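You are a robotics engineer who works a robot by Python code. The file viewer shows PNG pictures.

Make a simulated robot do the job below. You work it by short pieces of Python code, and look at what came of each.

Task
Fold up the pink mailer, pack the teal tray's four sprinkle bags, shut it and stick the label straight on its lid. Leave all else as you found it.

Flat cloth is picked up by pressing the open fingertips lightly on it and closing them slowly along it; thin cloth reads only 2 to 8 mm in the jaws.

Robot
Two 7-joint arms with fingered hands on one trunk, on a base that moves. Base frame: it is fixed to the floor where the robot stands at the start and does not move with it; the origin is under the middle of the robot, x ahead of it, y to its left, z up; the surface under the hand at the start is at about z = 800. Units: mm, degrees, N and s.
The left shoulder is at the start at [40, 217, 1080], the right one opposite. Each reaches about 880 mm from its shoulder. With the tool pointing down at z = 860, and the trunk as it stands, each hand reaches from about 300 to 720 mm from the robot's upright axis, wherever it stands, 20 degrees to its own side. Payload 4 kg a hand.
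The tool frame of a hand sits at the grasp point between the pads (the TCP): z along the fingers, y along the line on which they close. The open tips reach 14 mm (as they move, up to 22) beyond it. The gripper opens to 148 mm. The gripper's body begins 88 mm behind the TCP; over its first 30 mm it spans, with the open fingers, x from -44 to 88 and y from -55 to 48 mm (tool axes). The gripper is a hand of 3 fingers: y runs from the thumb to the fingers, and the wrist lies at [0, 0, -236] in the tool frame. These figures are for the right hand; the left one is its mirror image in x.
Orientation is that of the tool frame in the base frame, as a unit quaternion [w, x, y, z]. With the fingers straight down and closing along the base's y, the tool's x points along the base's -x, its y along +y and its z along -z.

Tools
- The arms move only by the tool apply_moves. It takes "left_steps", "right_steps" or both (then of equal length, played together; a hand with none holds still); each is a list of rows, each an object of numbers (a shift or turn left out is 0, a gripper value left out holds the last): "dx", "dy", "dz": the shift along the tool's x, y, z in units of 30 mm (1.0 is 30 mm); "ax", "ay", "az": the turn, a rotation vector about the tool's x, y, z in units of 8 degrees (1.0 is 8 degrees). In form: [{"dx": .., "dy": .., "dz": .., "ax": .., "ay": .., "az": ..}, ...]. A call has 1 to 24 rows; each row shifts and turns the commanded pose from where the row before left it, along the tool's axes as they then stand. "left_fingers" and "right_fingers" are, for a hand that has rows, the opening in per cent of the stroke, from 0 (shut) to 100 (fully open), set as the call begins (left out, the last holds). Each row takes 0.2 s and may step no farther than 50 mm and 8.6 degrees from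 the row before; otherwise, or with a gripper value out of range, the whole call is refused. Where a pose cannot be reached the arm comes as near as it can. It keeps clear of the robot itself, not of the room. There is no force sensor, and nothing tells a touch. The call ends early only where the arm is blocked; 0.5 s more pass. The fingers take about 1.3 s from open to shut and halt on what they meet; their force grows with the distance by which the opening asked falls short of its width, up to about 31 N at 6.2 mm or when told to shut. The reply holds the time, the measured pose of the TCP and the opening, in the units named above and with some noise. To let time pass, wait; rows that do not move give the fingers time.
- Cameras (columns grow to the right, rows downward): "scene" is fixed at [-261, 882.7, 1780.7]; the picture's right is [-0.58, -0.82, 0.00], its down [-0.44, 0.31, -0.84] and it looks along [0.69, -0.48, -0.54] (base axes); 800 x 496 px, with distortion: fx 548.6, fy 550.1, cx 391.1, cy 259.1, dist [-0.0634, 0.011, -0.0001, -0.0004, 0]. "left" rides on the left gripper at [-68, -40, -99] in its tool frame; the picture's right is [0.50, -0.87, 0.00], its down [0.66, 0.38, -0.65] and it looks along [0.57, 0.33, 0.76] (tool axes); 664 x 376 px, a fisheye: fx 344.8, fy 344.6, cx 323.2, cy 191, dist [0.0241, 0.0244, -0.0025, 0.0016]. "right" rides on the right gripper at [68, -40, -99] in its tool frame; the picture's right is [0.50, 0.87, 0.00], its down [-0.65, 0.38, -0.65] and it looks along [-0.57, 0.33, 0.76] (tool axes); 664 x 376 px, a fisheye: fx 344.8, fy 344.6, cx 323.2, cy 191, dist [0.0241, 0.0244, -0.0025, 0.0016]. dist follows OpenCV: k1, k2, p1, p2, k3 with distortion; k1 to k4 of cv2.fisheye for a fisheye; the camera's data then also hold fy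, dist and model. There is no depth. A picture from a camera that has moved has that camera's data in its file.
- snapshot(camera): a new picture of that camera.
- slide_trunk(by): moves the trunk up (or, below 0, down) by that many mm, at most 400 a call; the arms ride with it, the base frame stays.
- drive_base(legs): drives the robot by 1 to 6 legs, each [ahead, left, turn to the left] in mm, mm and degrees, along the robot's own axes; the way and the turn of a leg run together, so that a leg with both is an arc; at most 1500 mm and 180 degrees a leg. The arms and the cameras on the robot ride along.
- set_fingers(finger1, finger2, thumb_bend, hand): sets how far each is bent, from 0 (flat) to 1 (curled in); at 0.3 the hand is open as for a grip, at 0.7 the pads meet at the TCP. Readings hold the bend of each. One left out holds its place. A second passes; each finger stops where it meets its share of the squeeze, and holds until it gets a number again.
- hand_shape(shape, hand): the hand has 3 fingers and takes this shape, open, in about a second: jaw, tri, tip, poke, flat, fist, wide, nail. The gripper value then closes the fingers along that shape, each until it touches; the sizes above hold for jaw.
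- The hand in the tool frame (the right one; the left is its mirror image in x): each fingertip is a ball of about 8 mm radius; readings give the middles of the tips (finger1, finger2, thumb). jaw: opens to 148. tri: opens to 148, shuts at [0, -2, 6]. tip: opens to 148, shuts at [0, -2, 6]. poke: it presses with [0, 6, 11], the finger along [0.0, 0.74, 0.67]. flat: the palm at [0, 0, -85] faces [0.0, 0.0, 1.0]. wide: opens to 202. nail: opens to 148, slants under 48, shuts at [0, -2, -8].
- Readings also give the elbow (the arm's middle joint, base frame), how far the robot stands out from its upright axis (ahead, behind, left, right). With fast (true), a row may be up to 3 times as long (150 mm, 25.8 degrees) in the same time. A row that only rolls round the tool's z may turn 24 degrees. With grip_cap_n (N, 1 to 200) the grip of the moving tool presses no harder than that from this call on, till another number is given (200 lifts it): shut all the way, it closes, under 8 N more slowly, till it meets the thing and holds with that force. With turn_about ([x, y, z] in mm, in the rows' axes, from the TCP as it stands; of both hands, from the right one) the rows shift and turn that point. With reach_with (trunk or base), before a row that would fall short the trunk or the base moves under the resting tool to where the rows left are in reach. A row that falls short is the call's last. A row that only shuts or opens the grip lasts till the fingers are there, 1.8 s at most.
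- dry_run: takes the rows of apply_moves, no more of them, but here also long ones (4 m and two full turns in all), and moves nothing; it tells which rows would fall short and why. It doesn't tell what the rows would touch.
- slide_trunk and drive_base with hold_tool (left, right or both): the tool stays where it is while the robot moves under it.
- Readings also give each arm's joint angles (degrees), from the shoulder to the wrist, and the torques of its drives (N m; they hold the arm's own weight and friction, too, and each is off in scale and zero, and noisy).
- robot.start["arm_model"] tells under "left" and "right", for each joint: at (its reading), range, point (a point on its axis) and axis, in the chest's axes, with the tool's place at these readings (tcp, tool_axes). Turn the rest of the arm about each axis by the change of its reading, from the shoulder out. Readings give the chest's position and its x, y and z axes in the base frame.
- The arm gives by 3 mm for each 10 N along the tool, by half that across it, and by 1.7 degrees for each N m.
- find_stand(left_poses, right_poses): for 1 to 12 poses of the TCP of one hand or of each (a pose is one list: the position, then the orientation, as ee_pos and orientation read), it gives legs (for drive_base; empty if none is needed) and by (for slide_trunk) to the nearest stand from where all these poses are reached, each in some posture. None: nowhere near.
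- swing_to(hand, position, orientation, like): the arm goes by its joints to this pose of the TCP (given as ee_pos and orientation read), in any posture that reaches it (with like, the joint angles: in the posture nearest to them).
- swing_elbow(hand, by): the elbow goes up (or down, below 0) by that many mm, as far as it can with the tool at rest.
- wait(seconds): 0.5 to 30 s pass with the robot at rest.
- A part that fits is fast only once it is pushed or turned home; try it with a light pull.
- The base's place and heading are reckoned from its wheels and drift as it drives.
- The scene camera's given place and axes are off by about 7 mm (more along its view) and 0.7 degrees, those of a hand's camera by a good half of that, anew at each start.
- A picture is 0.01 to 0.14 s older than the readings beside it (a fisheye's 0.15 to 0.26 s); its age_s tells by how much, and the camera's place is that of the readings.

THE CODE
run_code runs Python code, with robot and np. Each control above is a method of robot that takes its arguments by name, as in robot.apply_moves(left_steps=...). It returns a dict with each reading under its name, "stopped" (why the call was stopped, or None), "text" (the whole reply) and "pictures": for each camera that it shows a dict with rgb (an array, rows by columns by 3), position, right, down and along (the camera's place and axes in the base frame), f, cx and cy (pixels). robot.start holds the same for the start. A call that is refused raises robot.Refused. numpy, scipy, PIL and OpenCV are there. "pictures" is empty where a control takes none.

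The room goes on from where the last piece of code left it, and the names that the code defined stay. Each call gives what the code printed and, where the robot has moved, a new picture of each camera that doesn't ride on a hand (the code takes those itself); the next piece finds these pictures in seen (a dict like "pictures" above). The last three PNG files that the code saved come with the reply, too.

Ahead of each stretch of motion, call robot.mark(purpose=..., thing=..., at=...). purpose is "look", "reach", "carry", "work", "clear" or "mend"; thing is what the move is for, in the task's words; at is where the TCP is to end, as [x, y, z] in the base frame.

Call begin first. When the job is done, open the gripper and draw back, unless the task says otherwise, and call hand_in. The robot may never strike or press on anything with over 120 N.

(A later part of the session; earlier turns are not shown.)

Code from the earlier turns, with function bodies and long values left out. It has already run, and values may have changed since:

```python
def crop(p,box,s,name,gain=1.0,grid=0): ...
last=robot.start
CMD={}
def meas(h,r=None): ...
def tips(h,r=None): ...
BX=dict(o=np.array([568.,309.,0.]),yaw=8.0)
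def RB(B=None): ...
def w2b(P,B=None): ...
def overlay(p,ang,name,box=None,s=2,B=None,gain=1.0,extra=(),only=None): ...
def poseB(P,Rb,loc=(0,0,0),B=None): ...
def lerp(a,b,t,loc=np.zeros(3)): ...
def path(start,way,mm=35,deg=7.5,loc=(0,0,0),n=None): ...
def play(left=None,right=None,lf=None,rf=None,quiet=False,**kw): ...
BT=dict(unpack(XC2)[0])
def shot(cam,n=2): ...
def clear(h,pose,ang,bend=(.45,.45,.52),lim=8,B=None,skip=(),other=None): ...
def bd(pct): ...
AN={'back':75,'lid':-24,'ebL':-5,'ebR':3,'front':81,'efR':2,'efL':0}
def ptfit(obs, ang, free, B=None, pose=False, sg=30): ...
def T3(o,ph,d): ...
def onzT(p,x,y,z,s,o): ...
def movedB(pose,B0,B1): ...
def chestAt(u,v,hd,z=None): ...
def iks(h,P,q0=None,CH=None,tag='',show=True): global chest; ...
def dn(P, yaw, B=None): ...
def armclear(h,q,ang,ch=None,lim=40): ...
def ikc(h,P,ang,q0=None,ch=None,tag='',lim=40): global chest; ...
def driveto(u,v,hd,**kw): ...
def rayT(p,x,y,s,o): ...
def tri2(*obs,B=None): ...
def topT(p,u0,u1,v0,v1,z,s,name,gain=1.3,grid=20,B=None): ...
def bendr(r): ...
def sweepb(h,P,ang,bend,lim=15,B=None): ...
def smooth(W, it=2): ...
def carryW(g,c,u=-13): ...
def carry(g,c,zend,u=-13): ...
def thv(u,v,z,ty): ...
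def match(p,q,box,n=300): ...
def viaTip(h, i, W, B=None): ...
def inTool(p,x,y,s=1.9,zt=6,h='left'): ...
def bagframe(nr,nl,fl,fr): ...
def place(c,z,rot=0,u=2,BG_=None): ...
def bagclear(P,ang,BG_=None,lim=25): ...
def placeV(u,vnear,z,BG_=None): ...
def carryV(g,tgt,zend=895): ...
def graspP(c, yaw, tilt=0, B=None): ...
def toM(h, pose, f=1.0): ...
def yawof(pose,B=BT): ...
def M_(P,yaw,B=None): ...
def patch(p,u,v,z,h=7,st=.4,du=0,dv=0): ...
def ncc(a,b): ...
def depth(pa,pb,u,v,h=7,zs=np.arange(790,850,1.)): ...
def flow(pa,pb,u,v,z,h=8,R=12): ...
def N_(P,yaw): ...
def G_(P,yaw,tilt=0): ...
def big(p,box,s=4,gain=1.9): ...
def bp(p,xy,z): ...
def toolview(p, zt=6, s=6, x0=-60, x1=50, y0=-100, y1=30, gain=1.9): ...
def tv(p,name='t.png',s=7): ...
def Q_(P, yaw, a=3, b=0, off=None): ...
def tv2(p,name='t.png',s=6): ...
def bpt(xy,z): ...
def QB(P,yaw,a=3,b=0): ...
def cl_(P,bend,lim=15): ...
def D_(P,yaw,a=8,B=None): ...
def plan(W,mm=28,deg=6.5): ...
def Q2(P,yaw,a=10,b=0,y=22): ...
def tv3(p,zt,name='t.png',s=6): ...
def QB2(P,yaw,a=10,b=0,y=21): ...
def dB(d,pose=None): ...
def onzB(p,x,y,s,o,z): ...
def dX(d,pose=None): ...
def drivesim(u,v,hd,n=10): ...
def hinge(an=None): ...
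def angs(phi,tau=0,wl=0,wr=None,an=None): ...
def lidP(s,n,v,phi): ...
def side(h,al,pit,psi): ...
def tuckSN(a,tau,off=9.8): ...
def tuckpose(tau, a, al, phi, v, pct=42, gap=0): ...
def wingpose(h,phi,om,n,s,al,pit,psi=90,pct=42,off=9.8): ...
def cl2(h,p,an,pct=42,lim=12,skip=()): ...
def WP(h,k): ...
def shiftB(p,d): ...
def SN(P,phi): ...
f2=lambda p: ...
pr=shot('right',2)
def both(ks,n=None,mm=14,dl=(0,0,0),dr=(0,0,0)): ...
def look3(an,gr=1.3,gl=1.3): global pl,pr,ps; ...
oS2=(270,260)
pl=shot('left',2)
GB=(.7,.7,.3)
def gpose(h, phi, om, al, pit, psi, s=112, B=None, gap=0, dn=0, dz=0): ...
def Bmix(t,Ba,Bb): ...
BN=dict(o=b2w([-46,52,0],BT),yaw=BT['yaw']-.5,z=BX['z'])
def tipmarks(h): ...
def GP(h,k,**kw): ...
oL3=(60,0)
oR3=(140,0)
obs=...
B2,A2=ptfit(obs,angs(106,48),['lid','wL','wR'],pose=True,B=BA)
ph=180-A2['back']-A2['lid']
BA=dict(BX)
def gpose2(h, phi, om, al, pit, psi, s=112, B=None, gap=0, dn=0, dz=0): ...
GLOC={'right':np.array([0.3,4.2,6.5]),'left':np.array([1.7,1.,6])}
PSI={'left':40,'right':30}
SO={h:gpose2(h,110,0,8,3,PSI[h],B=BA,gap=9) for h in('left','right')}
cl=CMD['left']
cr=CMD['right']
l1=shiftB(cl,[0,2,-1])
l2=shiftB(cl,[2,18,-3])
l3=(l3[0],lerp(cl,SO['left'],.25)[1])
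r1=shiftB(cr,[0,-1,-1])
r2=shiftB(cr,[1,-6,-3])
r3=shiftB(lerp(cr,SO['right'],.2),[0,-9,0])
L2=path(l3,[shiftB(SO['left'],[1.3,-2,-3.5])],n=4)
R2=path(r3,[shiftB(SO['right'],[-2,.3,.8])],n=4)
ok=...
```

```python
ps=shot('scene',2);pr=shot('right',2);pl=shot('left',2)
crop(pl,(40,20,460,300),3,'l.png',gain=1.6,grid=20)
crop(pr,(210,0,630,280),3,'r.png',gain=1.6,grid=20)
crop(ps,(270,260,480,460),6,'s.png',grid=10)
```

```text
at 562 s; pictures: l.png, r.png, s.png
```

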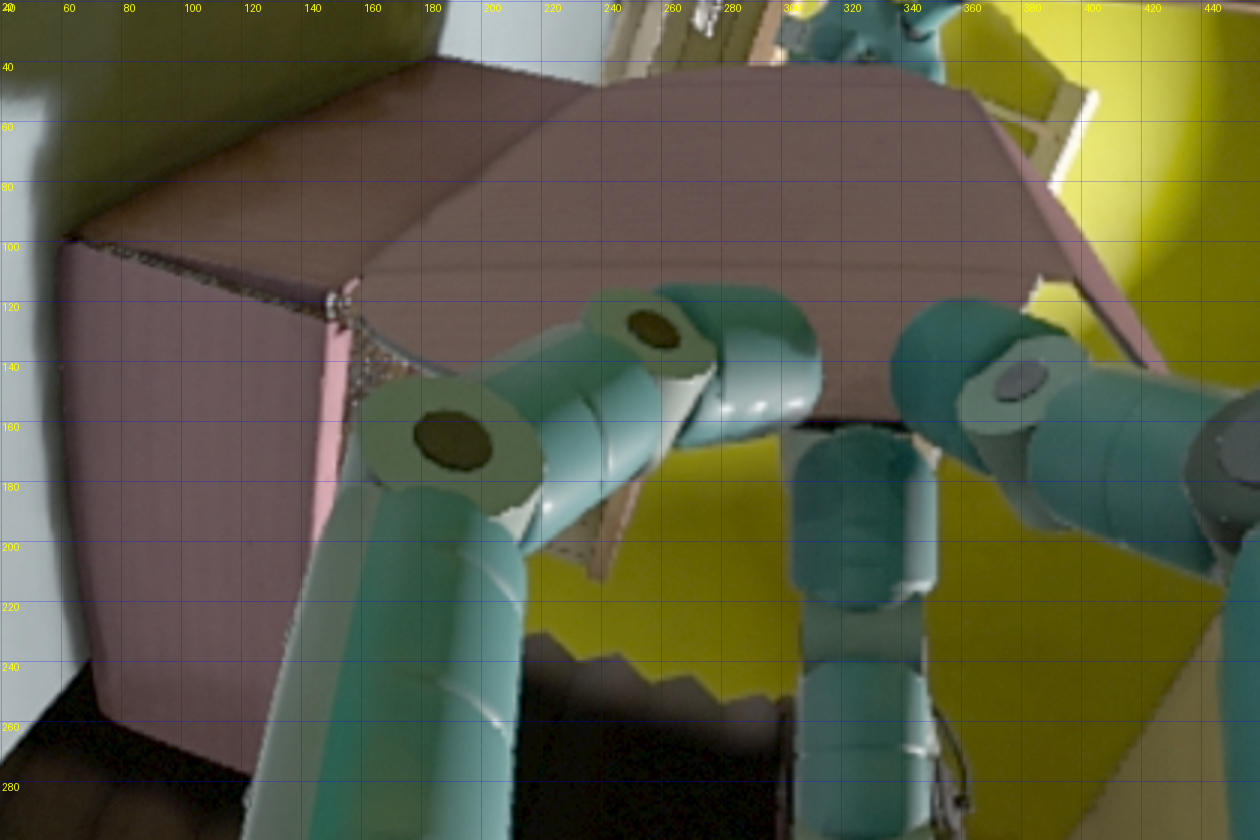

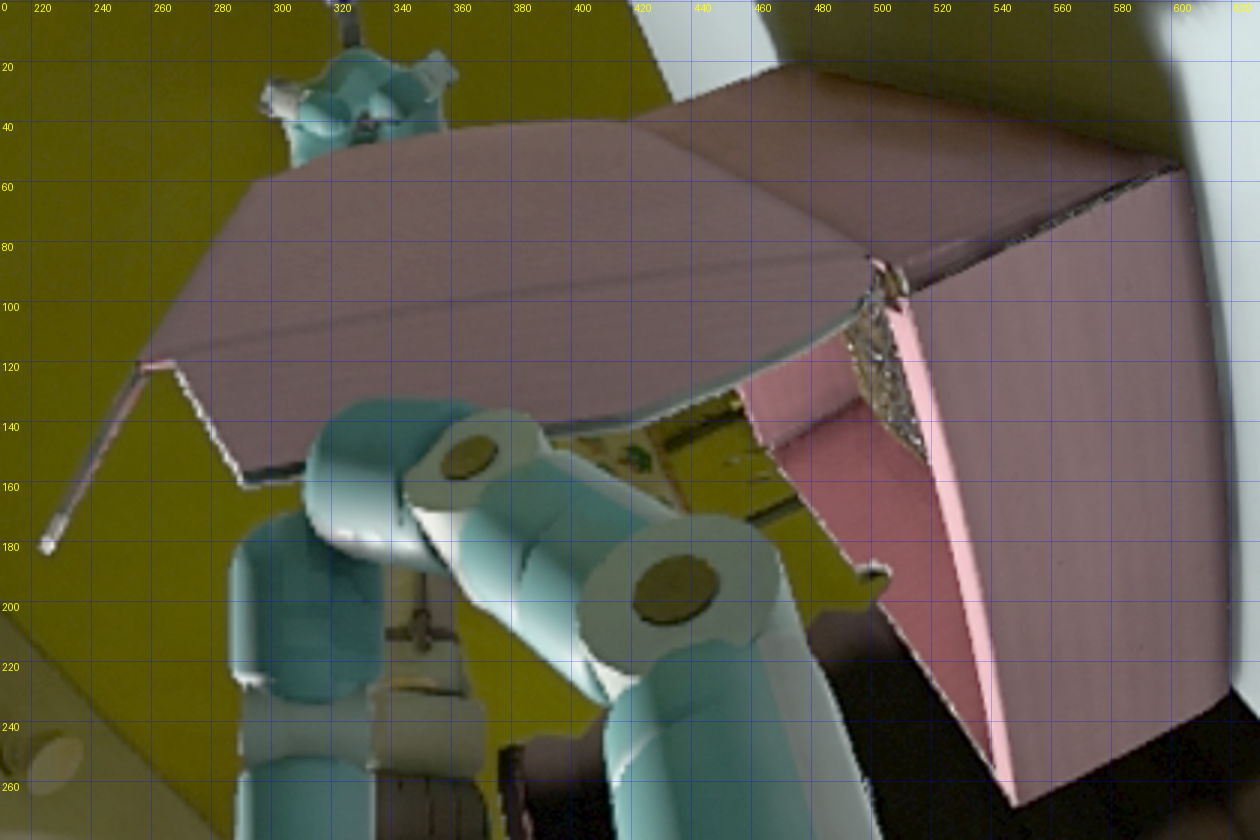

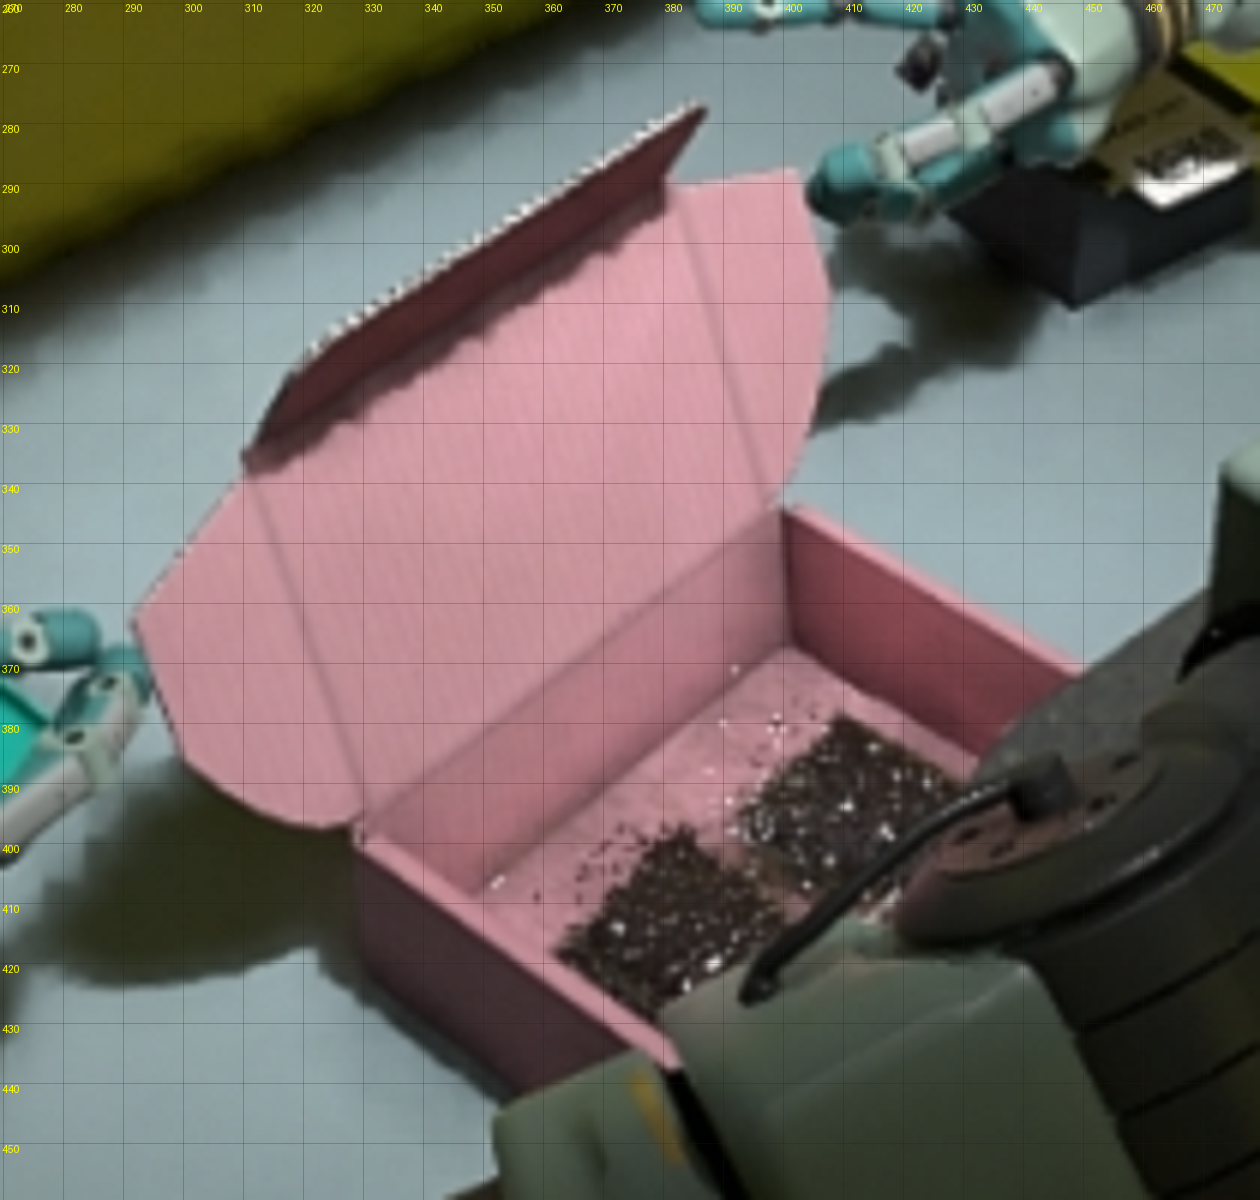

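```python
oL3=(40,20);oR3=(210,0)
obs=[(pl,'wL',(301,113),(1040,282),3,oL3),(pl,'lid',(308.5,113),(1074,280),3,oL3),(pl,'back',(152.5,120),(332,300),3,oL3),(pl,'floor',(80,124.5),(64,240),3,oL3),(pl,'floor',(80,-124.5),(436,57),3,oL3),(pl,'lid',(308.5,-113),(968,91),3,oL3),(pl,'floor',(-80,124.5),(100,710),3,oL3),(pl,'back',(152.5,-120),(602,86),3,oL3),
(pr,'wR',(281,-177),(244,481),3,oR3),(pr,'back',(152.5,-120),(903,278),3,oR3),(pr,'floor',(80,-124.5),(1183,167),3,oR3),(pr,'floor',(80,124.5),(790,63),3,oR3),(pr,'front',(-143,0),(891,576),3,oR3),(pr,'front',(-153.5,-120),(1010,800),3,oR3),(pr,'lid',(308.5,-113),(141,364),3,oR3),(pr,'lid',(308.5,113),(254,182),3,oR3),(pr,'wR',(301,-113),(173,364),3,oR3),(pr,'floor',(-80,-124.5),(1230,688),3,oR3),
(ps,'wL',(281,177),(134,622),6,oS2),(ps,'lid',(308.5,113),(242,458),6,oS2),(ps,'back',(152.5,-120),(786,505),6,oS2),(ps,'back',(152.5,120),(356,826),6,oS2),(ps,'wR',(281,-177),(794,169),6,oS2)]
B2,A2=ptfit(obs,angs(110,48),['lid'],pose=True,B=BA)
ph=180-A2['back']-A2['lid'];print(ph,w2b(B2['o'],BT),B2['yaw']-BT['yaw'])
BX.update(B2)
for h in('left','right'):
    p,R=meas(h);print(h,[SN(t,ph).round(1) for t in w2b(tips(h))],SN(w2b(p+R@GLOC[h]),ph))
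overlay(pr,A2,'or.png',(210,0,630,280),3,gain=1.3)
overlay(pl,A2,'ol.png',(40,20,460,300),3,gain=1.5)
```

```text
[-3.3  0.8  0.8] {'lid': -16.1} [[-1.8, -0.4], [-1.3, 0.8], [-0.6, -1.5], [-5.1, -0.8], [-1.1, -1.4], [-1.1, 0.7], [-2.2, 2.3], [-4.6, 1.5], [-6.2, 1.1], [-1.4, -0.7], [3.0, 1.4], [-1.7, 0.0], [-0.7, -1.1], [0.0, 1.0], [-1.1, 1.1], [0.7, -0.2], [-0.2, -1.1], [-0.7, 4.3], [-1.5, -0.7], [-0.1, -0.3], [-0.2, 0.4], [0.1, 1.7], [0.5, -0.6]]
109.69164529463418 [-100.1   62.2    0. ] 4.6763926734194925
left [array([100.2, -14. , 191.6]), array([113.6,   3.6, 189.4]), array([123.9, -12.3, 190.9])] [113.3  -4.6 190.5]
right [array([ 107.7,   -4.5, -196.7]), array([ 117.3,    4.6, -193.1]), array([ 181.6,  -57.9, -205.8])] [ 112.9   -0.5 -195. ]
at 562 s; pictures: or.png, ol.png
```

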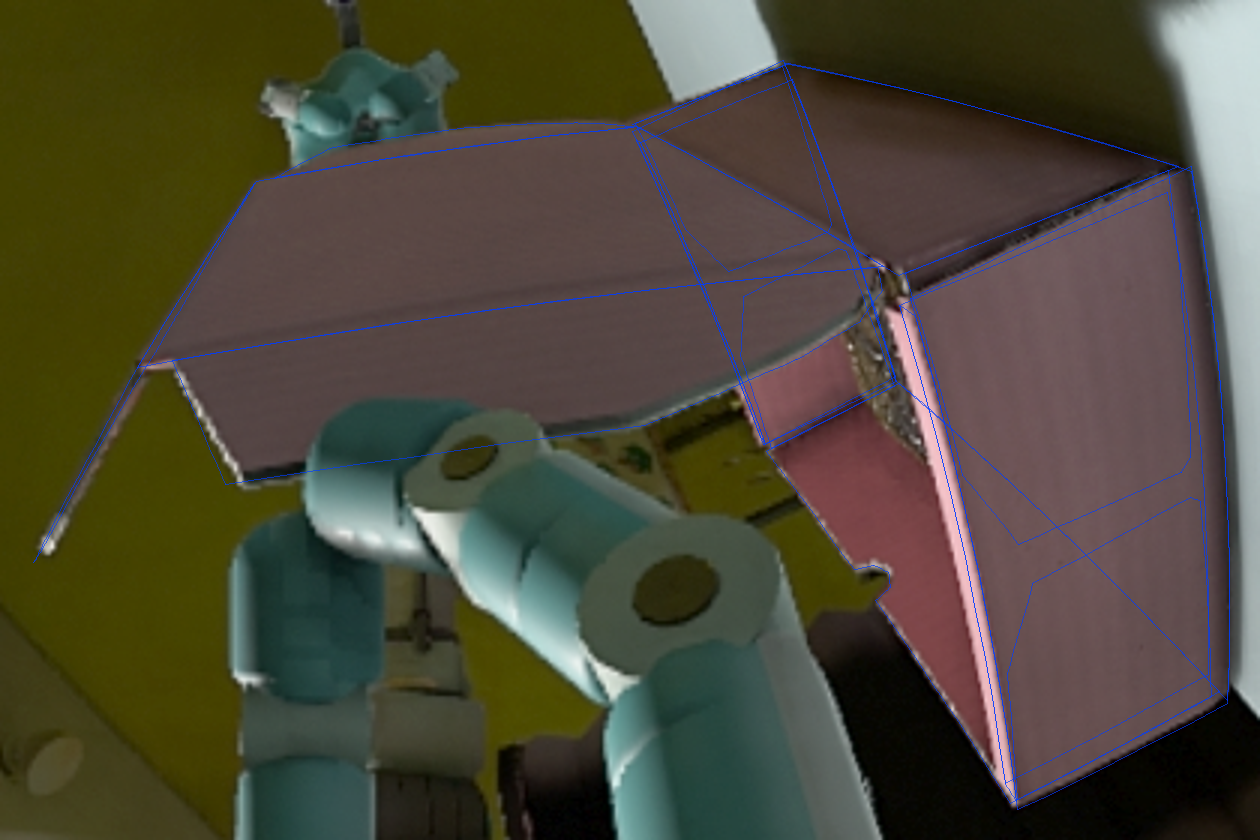

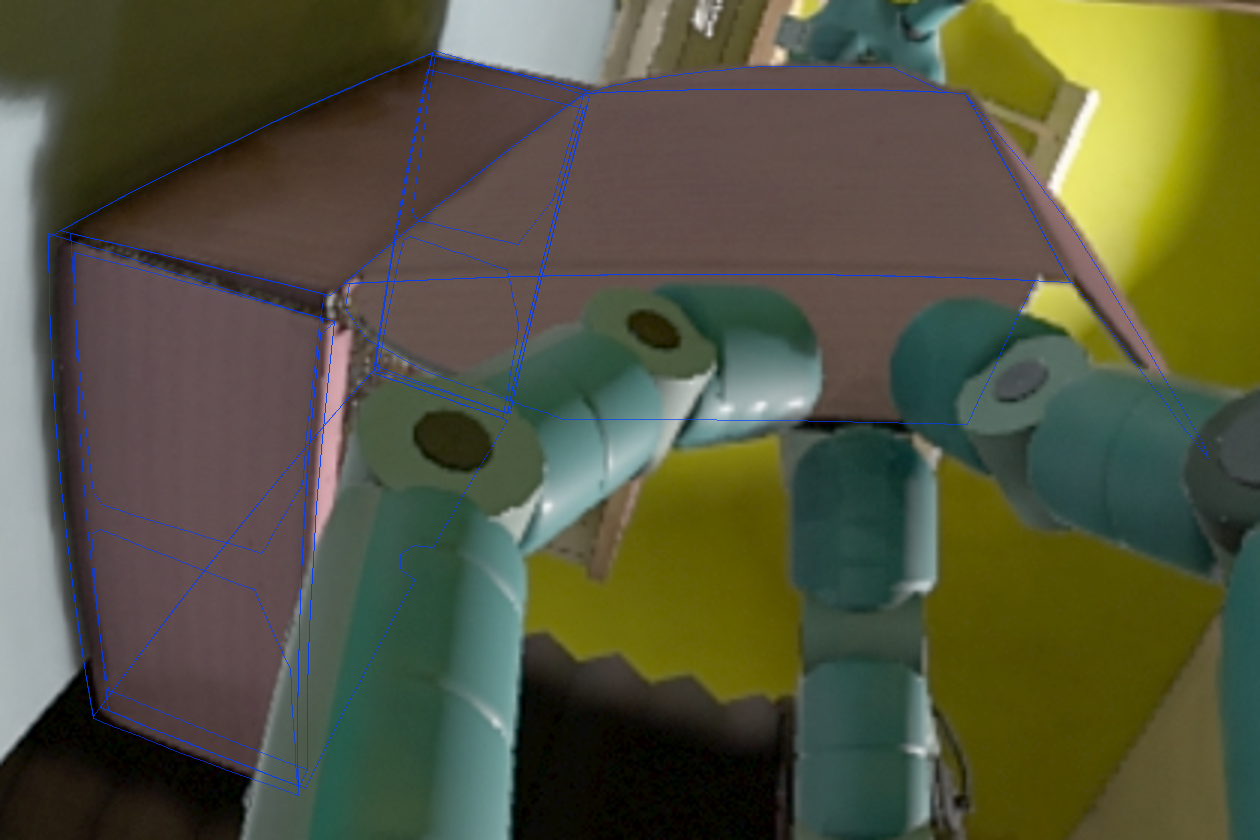

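```python
BA=dict(BX)
OFF={'left':np.array([2.2,-2.5,-3.]),'right':np.array([-2.3,.8,0])}
def GP(h,k,psi=None,**kw):
    B=Bmix(k[4],BA,BN);p=gpose2(h,*k[:4],PSI[h] if psi is None else psi,B=B,**kw);return (p[0]+RB(B)@OFF[h],p[1])
pre=[((109.7,0,8,3,0),dict(gap=7,dn=0)),((109.7,0,8,3,0),dict(gap=5.5,dn=.5)),((109.7,0,8,3,0),dict(gap=4.5,dn=.7))]
robot.mark(purpose='reach',thing='edges of the lid wings',at=[float(x) for x in GP('right',pre[-1][0])[0]])
ok=play(left=[GP('left',k,**kw) for k,kw in pre],right=[GP('right',k,**kw) for k,kw in pre])
print(last['left_fingertips'],last['left_opening'])
for h in('left','right'):
    p,R=meas(h);print(h,[SN(t,109.7).round(1) for t in w2b(tips(h))],SN(w2b(p+R@GLOC[h]),109.7))
seq=[((109.7,0,8,3,0),dict(gap=0,dn=1)),((109.7,4,8,3,.02),dict(gap=-2,dz=-1)),((109.7,9,8,3,.05),dict(gap=-3.5,dz=-2)),((109.7,15,8,3,.1),dict(gap=-3.5,dz=-2)),((110,22,8,3,.17),dict(gap=-3,dz=-2)),((110.5,30,8,3,.28),dict(gap=-2.5,dz=-2))]
if ok and last['left_opening']<3:
    L_=[GP('left',k,**kw) for k,kw in seq];R_=[GP('right',k,**kw) for k,kw in seq]
    robot.mark(purpose='work',thing='side wings of the mailer lid',at=[float(x) for x in R_[-1][0]])
    ok=play(left=L_,right=R_);print(last['left_fingertips'],last['right_fingertips'])
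    BX.update(Bmix(.28,BA,BN));look3(angs(110.5,48,30),1.4,1.5)
else:look3(angs(109.7,48,0),1.4,1.5)
```

```text
left tcp_b [120.1 195.4 978.9] err [-3.8  3.6  3.1] rot 0.3 q [48.8, 66.3, -69.3, 90.3, -23.5, 62.4, -76.3] open 0.0
right tcp_b [ 122.7 -195.1  982.2] err [ 1.7 -1.1  0.4] rot 0.5 q [57.6, 48.9, -70.2, 75.1, -38.4, 75.1, -61.3] open 75.3
[[-6.1, 2.3, 4.3], [4.0, 4.3, 6.1], [-0.1, -4.5, 5.9]] 0.0
left [array([106.5,  -2.6, 191.7]), array([109.9,   6.8, 188.5]), array([115.4,  -1.1, 189.9])] [111.5   3.2 189.1]
right [array([ 106.9,   -1.8, -190. ]), array([ 116.5,    7.5, -186.4]), array([ 181. ,  -55. , -197.9])] [ 112.1    2.3 -188.4]
left tcp_b [112.6 173.7 986.6] err [-2.8  4.1  2.3] rot 0.3 q [49.4, 66.0, -69.3, 94.2, -23.5, 58.4, -73.4] open 0.0
right tcp_b [ 106.6 -188.1  990.9] err [ 3.1 -3.2  0.6] rot 0.6 q [55.8, 52.2, -68.9, 83.3, -36.3, 67.8, -57.3] open 76.6
[[-6.1, 2.3, 4.3], [4.0, 4.3, 6.1], [-0.2, -4.2, 4.6]] [[9.7, 5.9, 8.1], [-6.7, 4.1, 5.7], [-0.3, -85.9, 5.4]]
[0.71, 0.71, 0.7] [0.68, 0.69, 0.31]
at 566 s; pictures: scene, os.png, or.png, ol.png
```

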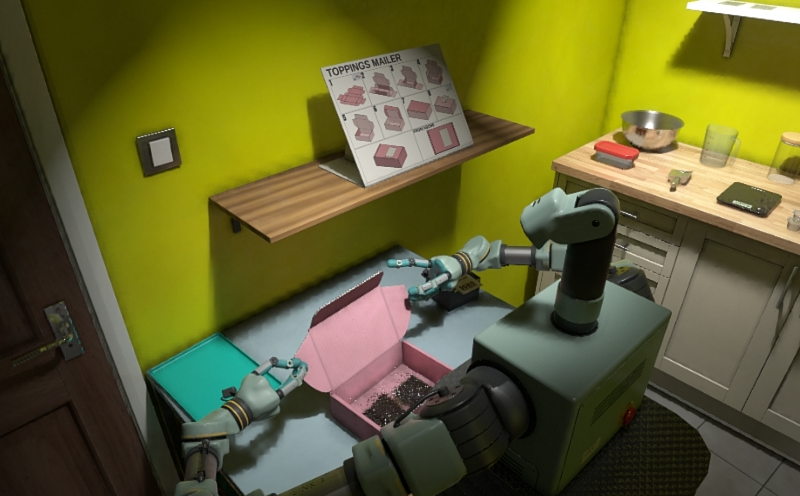

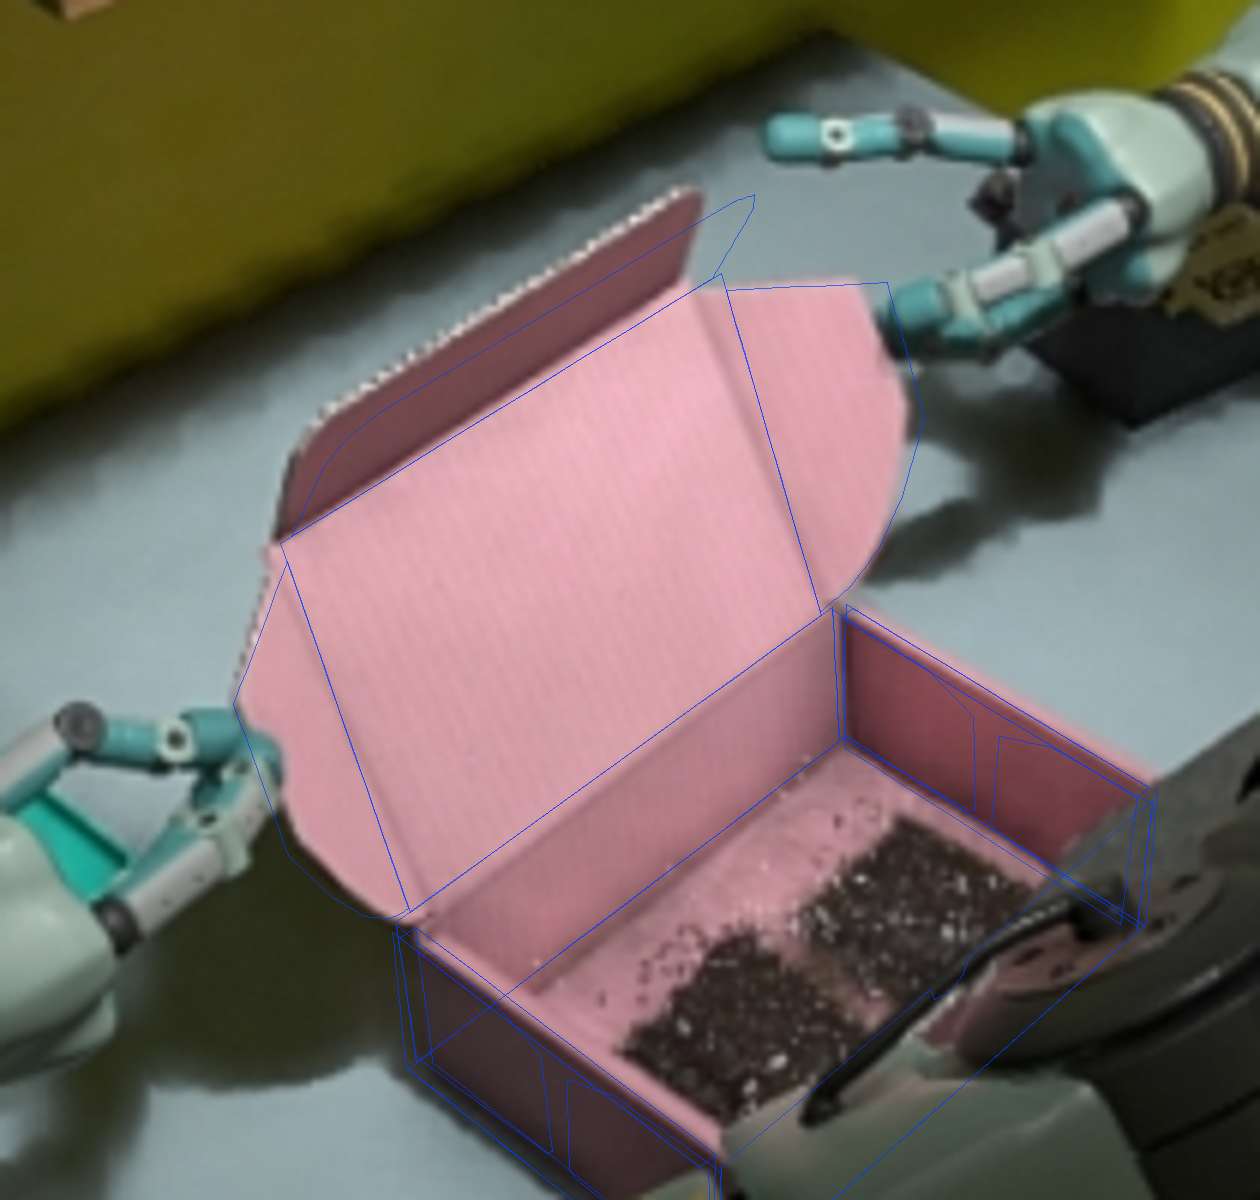

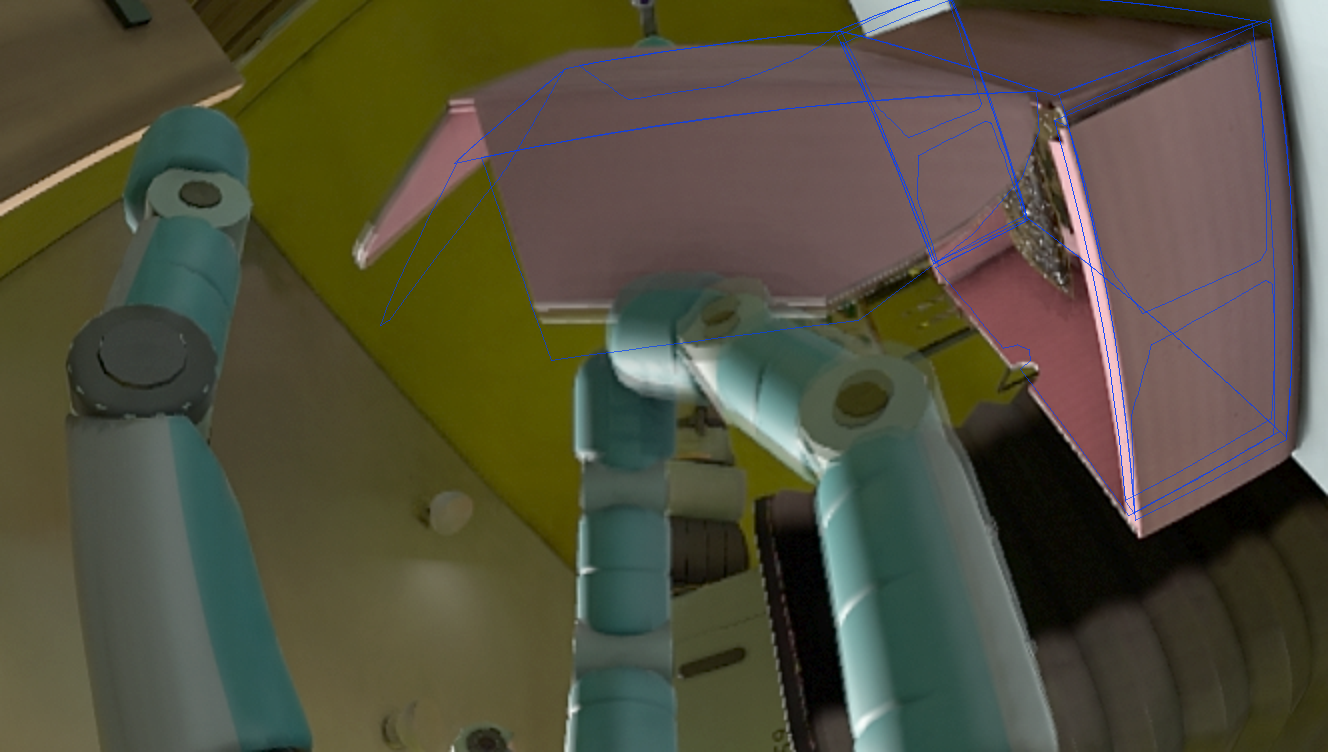

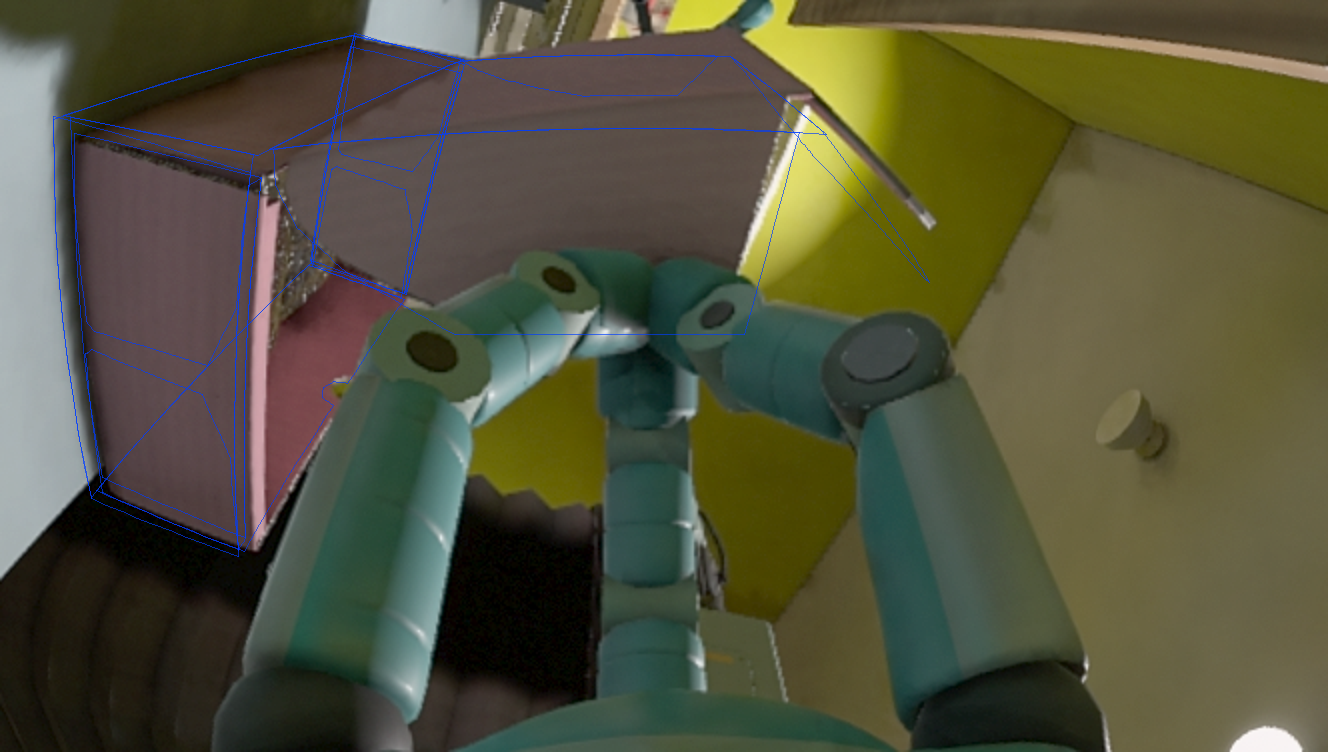

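```python
ps=shot('scene',2);pr=shot('right',1);pr2=shot('right',1);pl=shot('left',2)
print(np.abs(pr['rgb'].astype(float)-pr2['rgb']).mean())
crop(pl,(20,0,480,300),3,'l.png',gain=1.6,grid=20)
crop(pr2,(170,0,660,280),3,'r.png',gain=1.6,grid=20)
crop(ps,(270,260,480,460),6,'s.png',grid=10)
```

```text
3.9742200183713576
at 566 s; pictures: l.png, r.png, s.png
```

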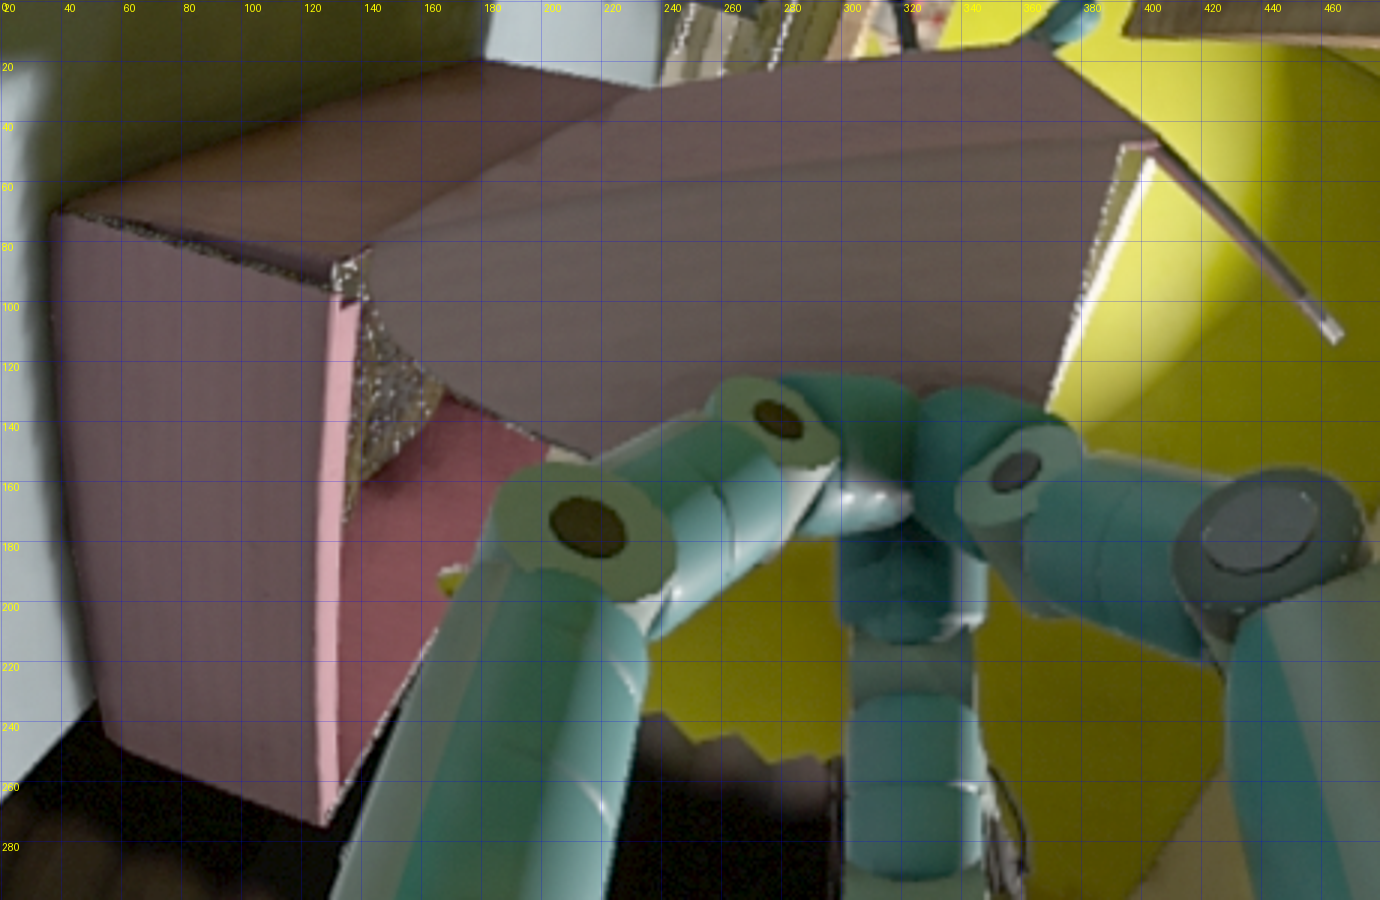

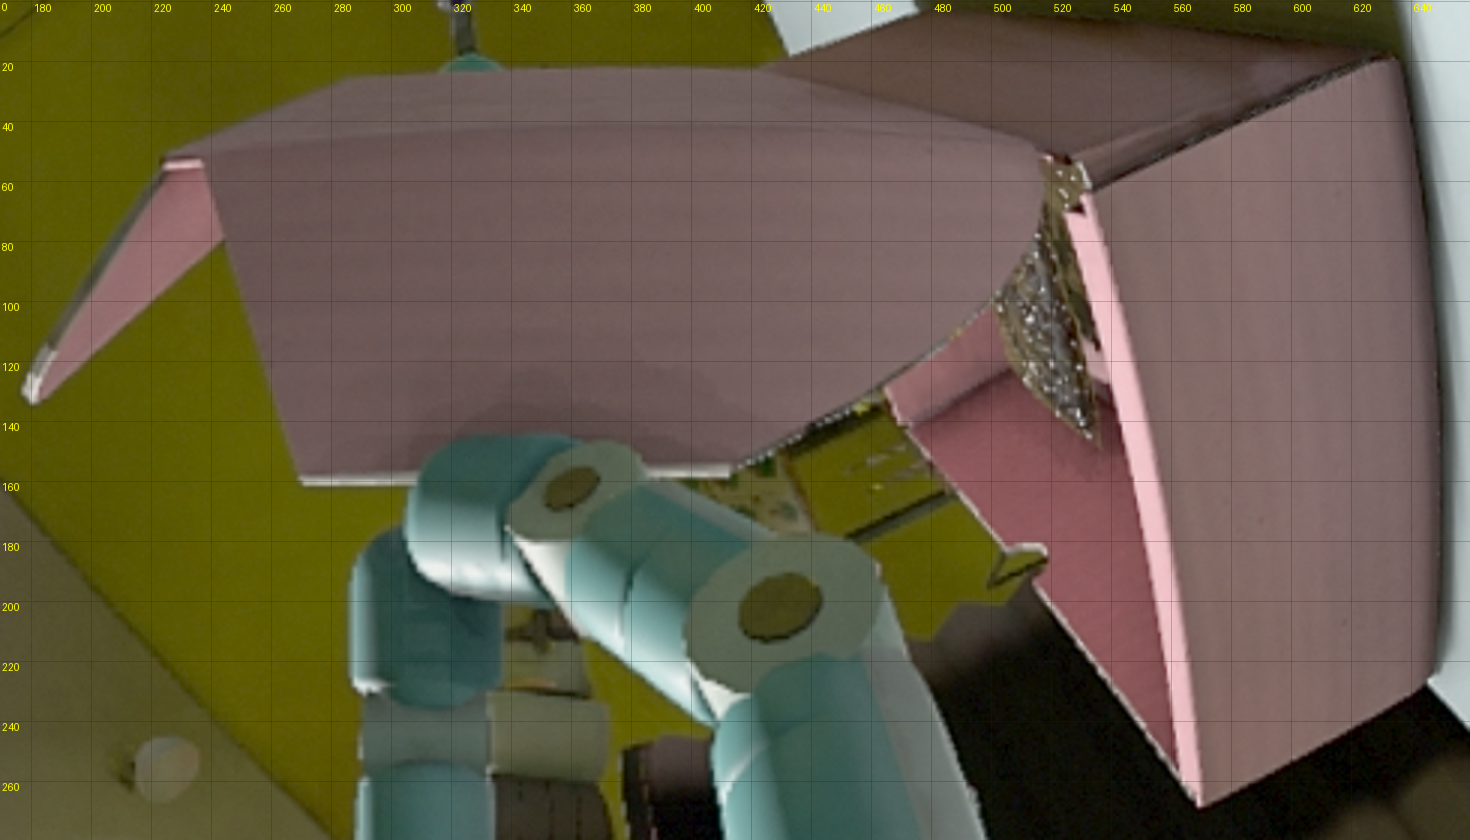

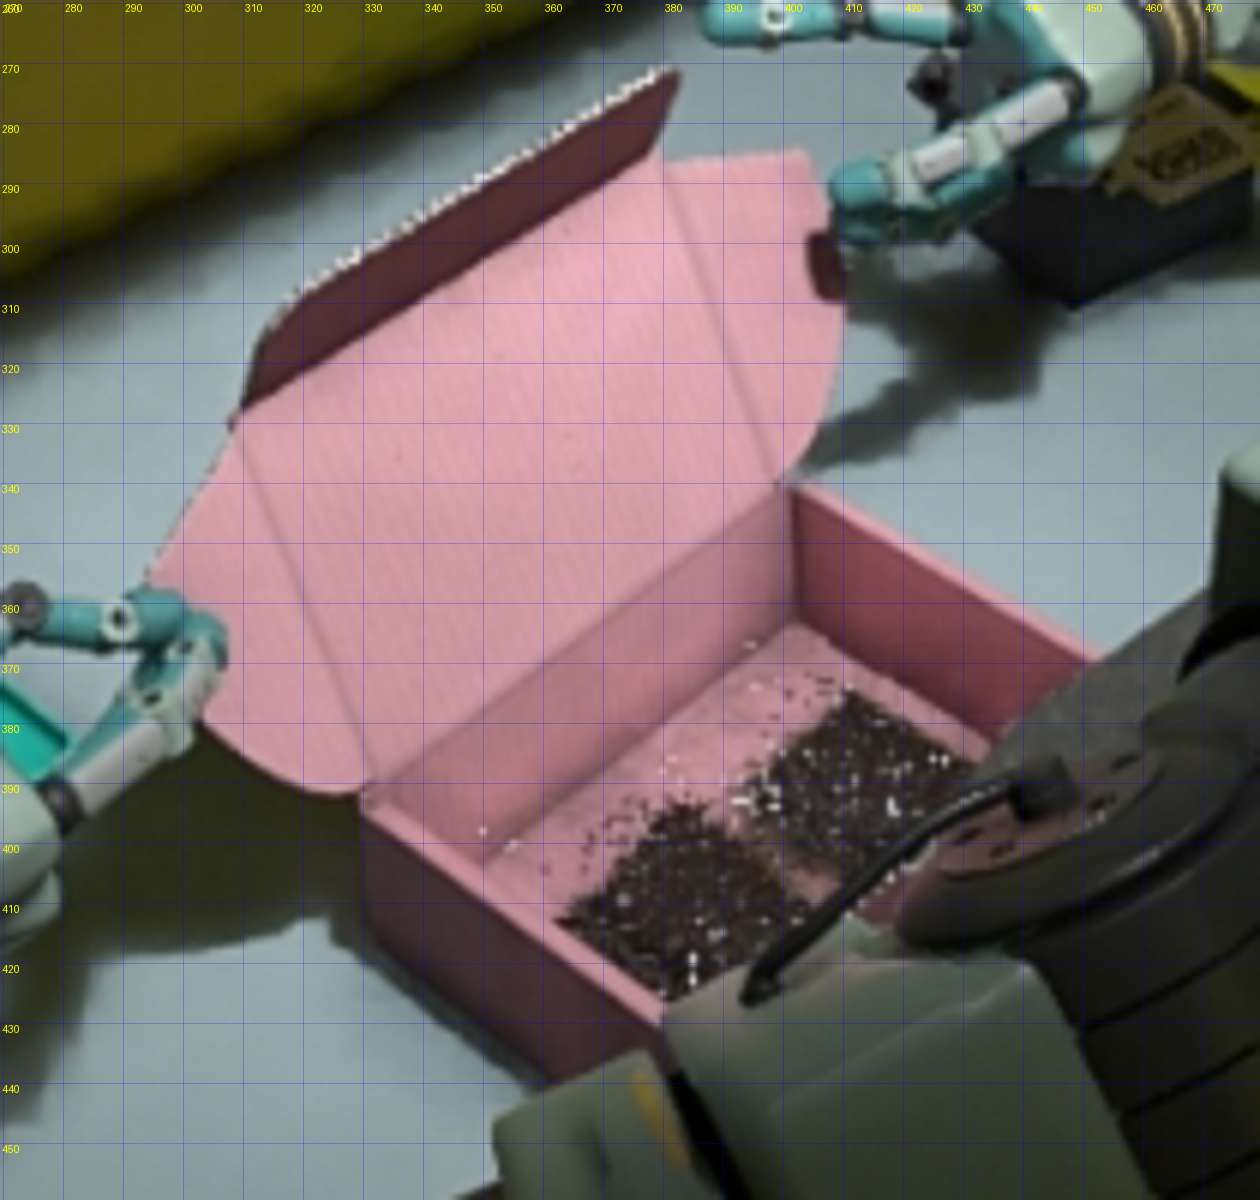

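```python
oL3=(20,0);oR3=(170,0)
obs=[(pl,'wL',(301,113),(1123,146),3,oL3),(pl,'lid',(308.5,113),(1158,142),3,oL3),(pl,'back',(152.5,120),(336,270),3,oL3),(pl,'floor',(80,124.5),(54,212),3,oL3),(pl,'floor',(80,-124.5),(480,59),3,oL3),(pl,'floor',(-80,124.5),(106,738),3,oL3),(pl,'front',(-153.5,120),(328,822),3,oL3),(pl,'back',(152.5,-120),(650,89),3,oL3),
(pr2,'wR',(281,-177),(301,482),3,oR3),(pr2,'wR',(220,-177),(730,472),3,oR3),(pr2,'back',(152.5,-120),(1082,170),3,oR3),(pr2,'floor',(80,-124.5),(1394,58),3,oR3),(pr2,'front',(-143,0),(1046,554),3,oR3),(pr2,'front',(-153.5,-120),(1194,800),3,oR3),(pr2,'lid',(308.5,-113),(164,162),3,oR3),(pr2,'lid',(308.5,113),(348,78),3,oR3),(pr2,'wR',(301,-113),(203,164),3,oR3),(pr2,'floor',(-80,-124.5),(1434,676),3,oR3),
(ps,'wL',(281,177),(146,578),6,oS2),(ps,'lid',(308.5,113),(230,422),6,oS2),(ps,'back',(152.5,-120),(792,480),6,oS2),(ps,'back',(152.5,120),(362,798),6,oS2),(ps,'wR',(281,-177),(806,150),6,oS2)]
B2,A2=ptfit(obs,angs(116,48,30),['lid','wL','wR'],pose=True)
ph=180-A2['back']-A2['lid'];print(ph,w2b(B2['o'],BT),B2['yaw']-BT['yaw'])
BX.update(B2)
for h,k in(('left','wL'),('right','wR')):
    o=np.radians(A2[k]);print(h,[SN(t,ph).round(1) for t in w2b(tips(h))],'edge',64*np.sin(o),113+64*np.cos(o))
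ex=[meas('right')[0]+meas('right')[1]@np.array(x) for x in ([7,4.4,6],[3.5,2,5],[0,0,3],[-6.7,4.1,5.7])]
overlay(pr2,A2,'or.png',(230,100,430,250),6,gain=1.4,extra=ex)
overlay(pl,A2,'ol.png',(20,0,480,300),3,gain=1.5)
```

```text
[-5.  -5.1  1.6] {'lid': -23.4, 'wL': 21.4, 'wR': 37.2} [[-1.0, 0.3], [1.3, 0.9], [-2.5, 0.1], [-7.9, 0.9], [-2.4, -1.0], [-3.9, 3.8], [-3.5, 1.9], [-4.9, 1.5], [-5.1, 3.0], [7.5, 2.4], [1.9, -3.8], [7.0, -3.3], [0.7, -1.7], [1.9, -0.1], [-1.8, -1.0], [-0.8, -0.7], [-0.6, -3.3], [1.8, 1.8], [0.2, 1.1], [-3.3, 0.9], [-2.0, 1.0], [-0.9, 2.0], [0.5, 1.1]]
116.94835416242006 [-89.7  54.    0. ] 4.790689043558256
left [array([105.1,  29.5, 178.9]), array([107.3,  39.2, 175.8]), array([113.4,  32.3, 178.3])] edge 23.375338164677917 172.5784656204484
right [array([ 100.3,   36.4, -171.9]), array([ 110.8,   49.3, -172.2]), array([ 182.2,   -4.5, -184.4])] edge 38.67938075316118 163.98926852340583
at 566 s; pictures: or.png, ol.png
```

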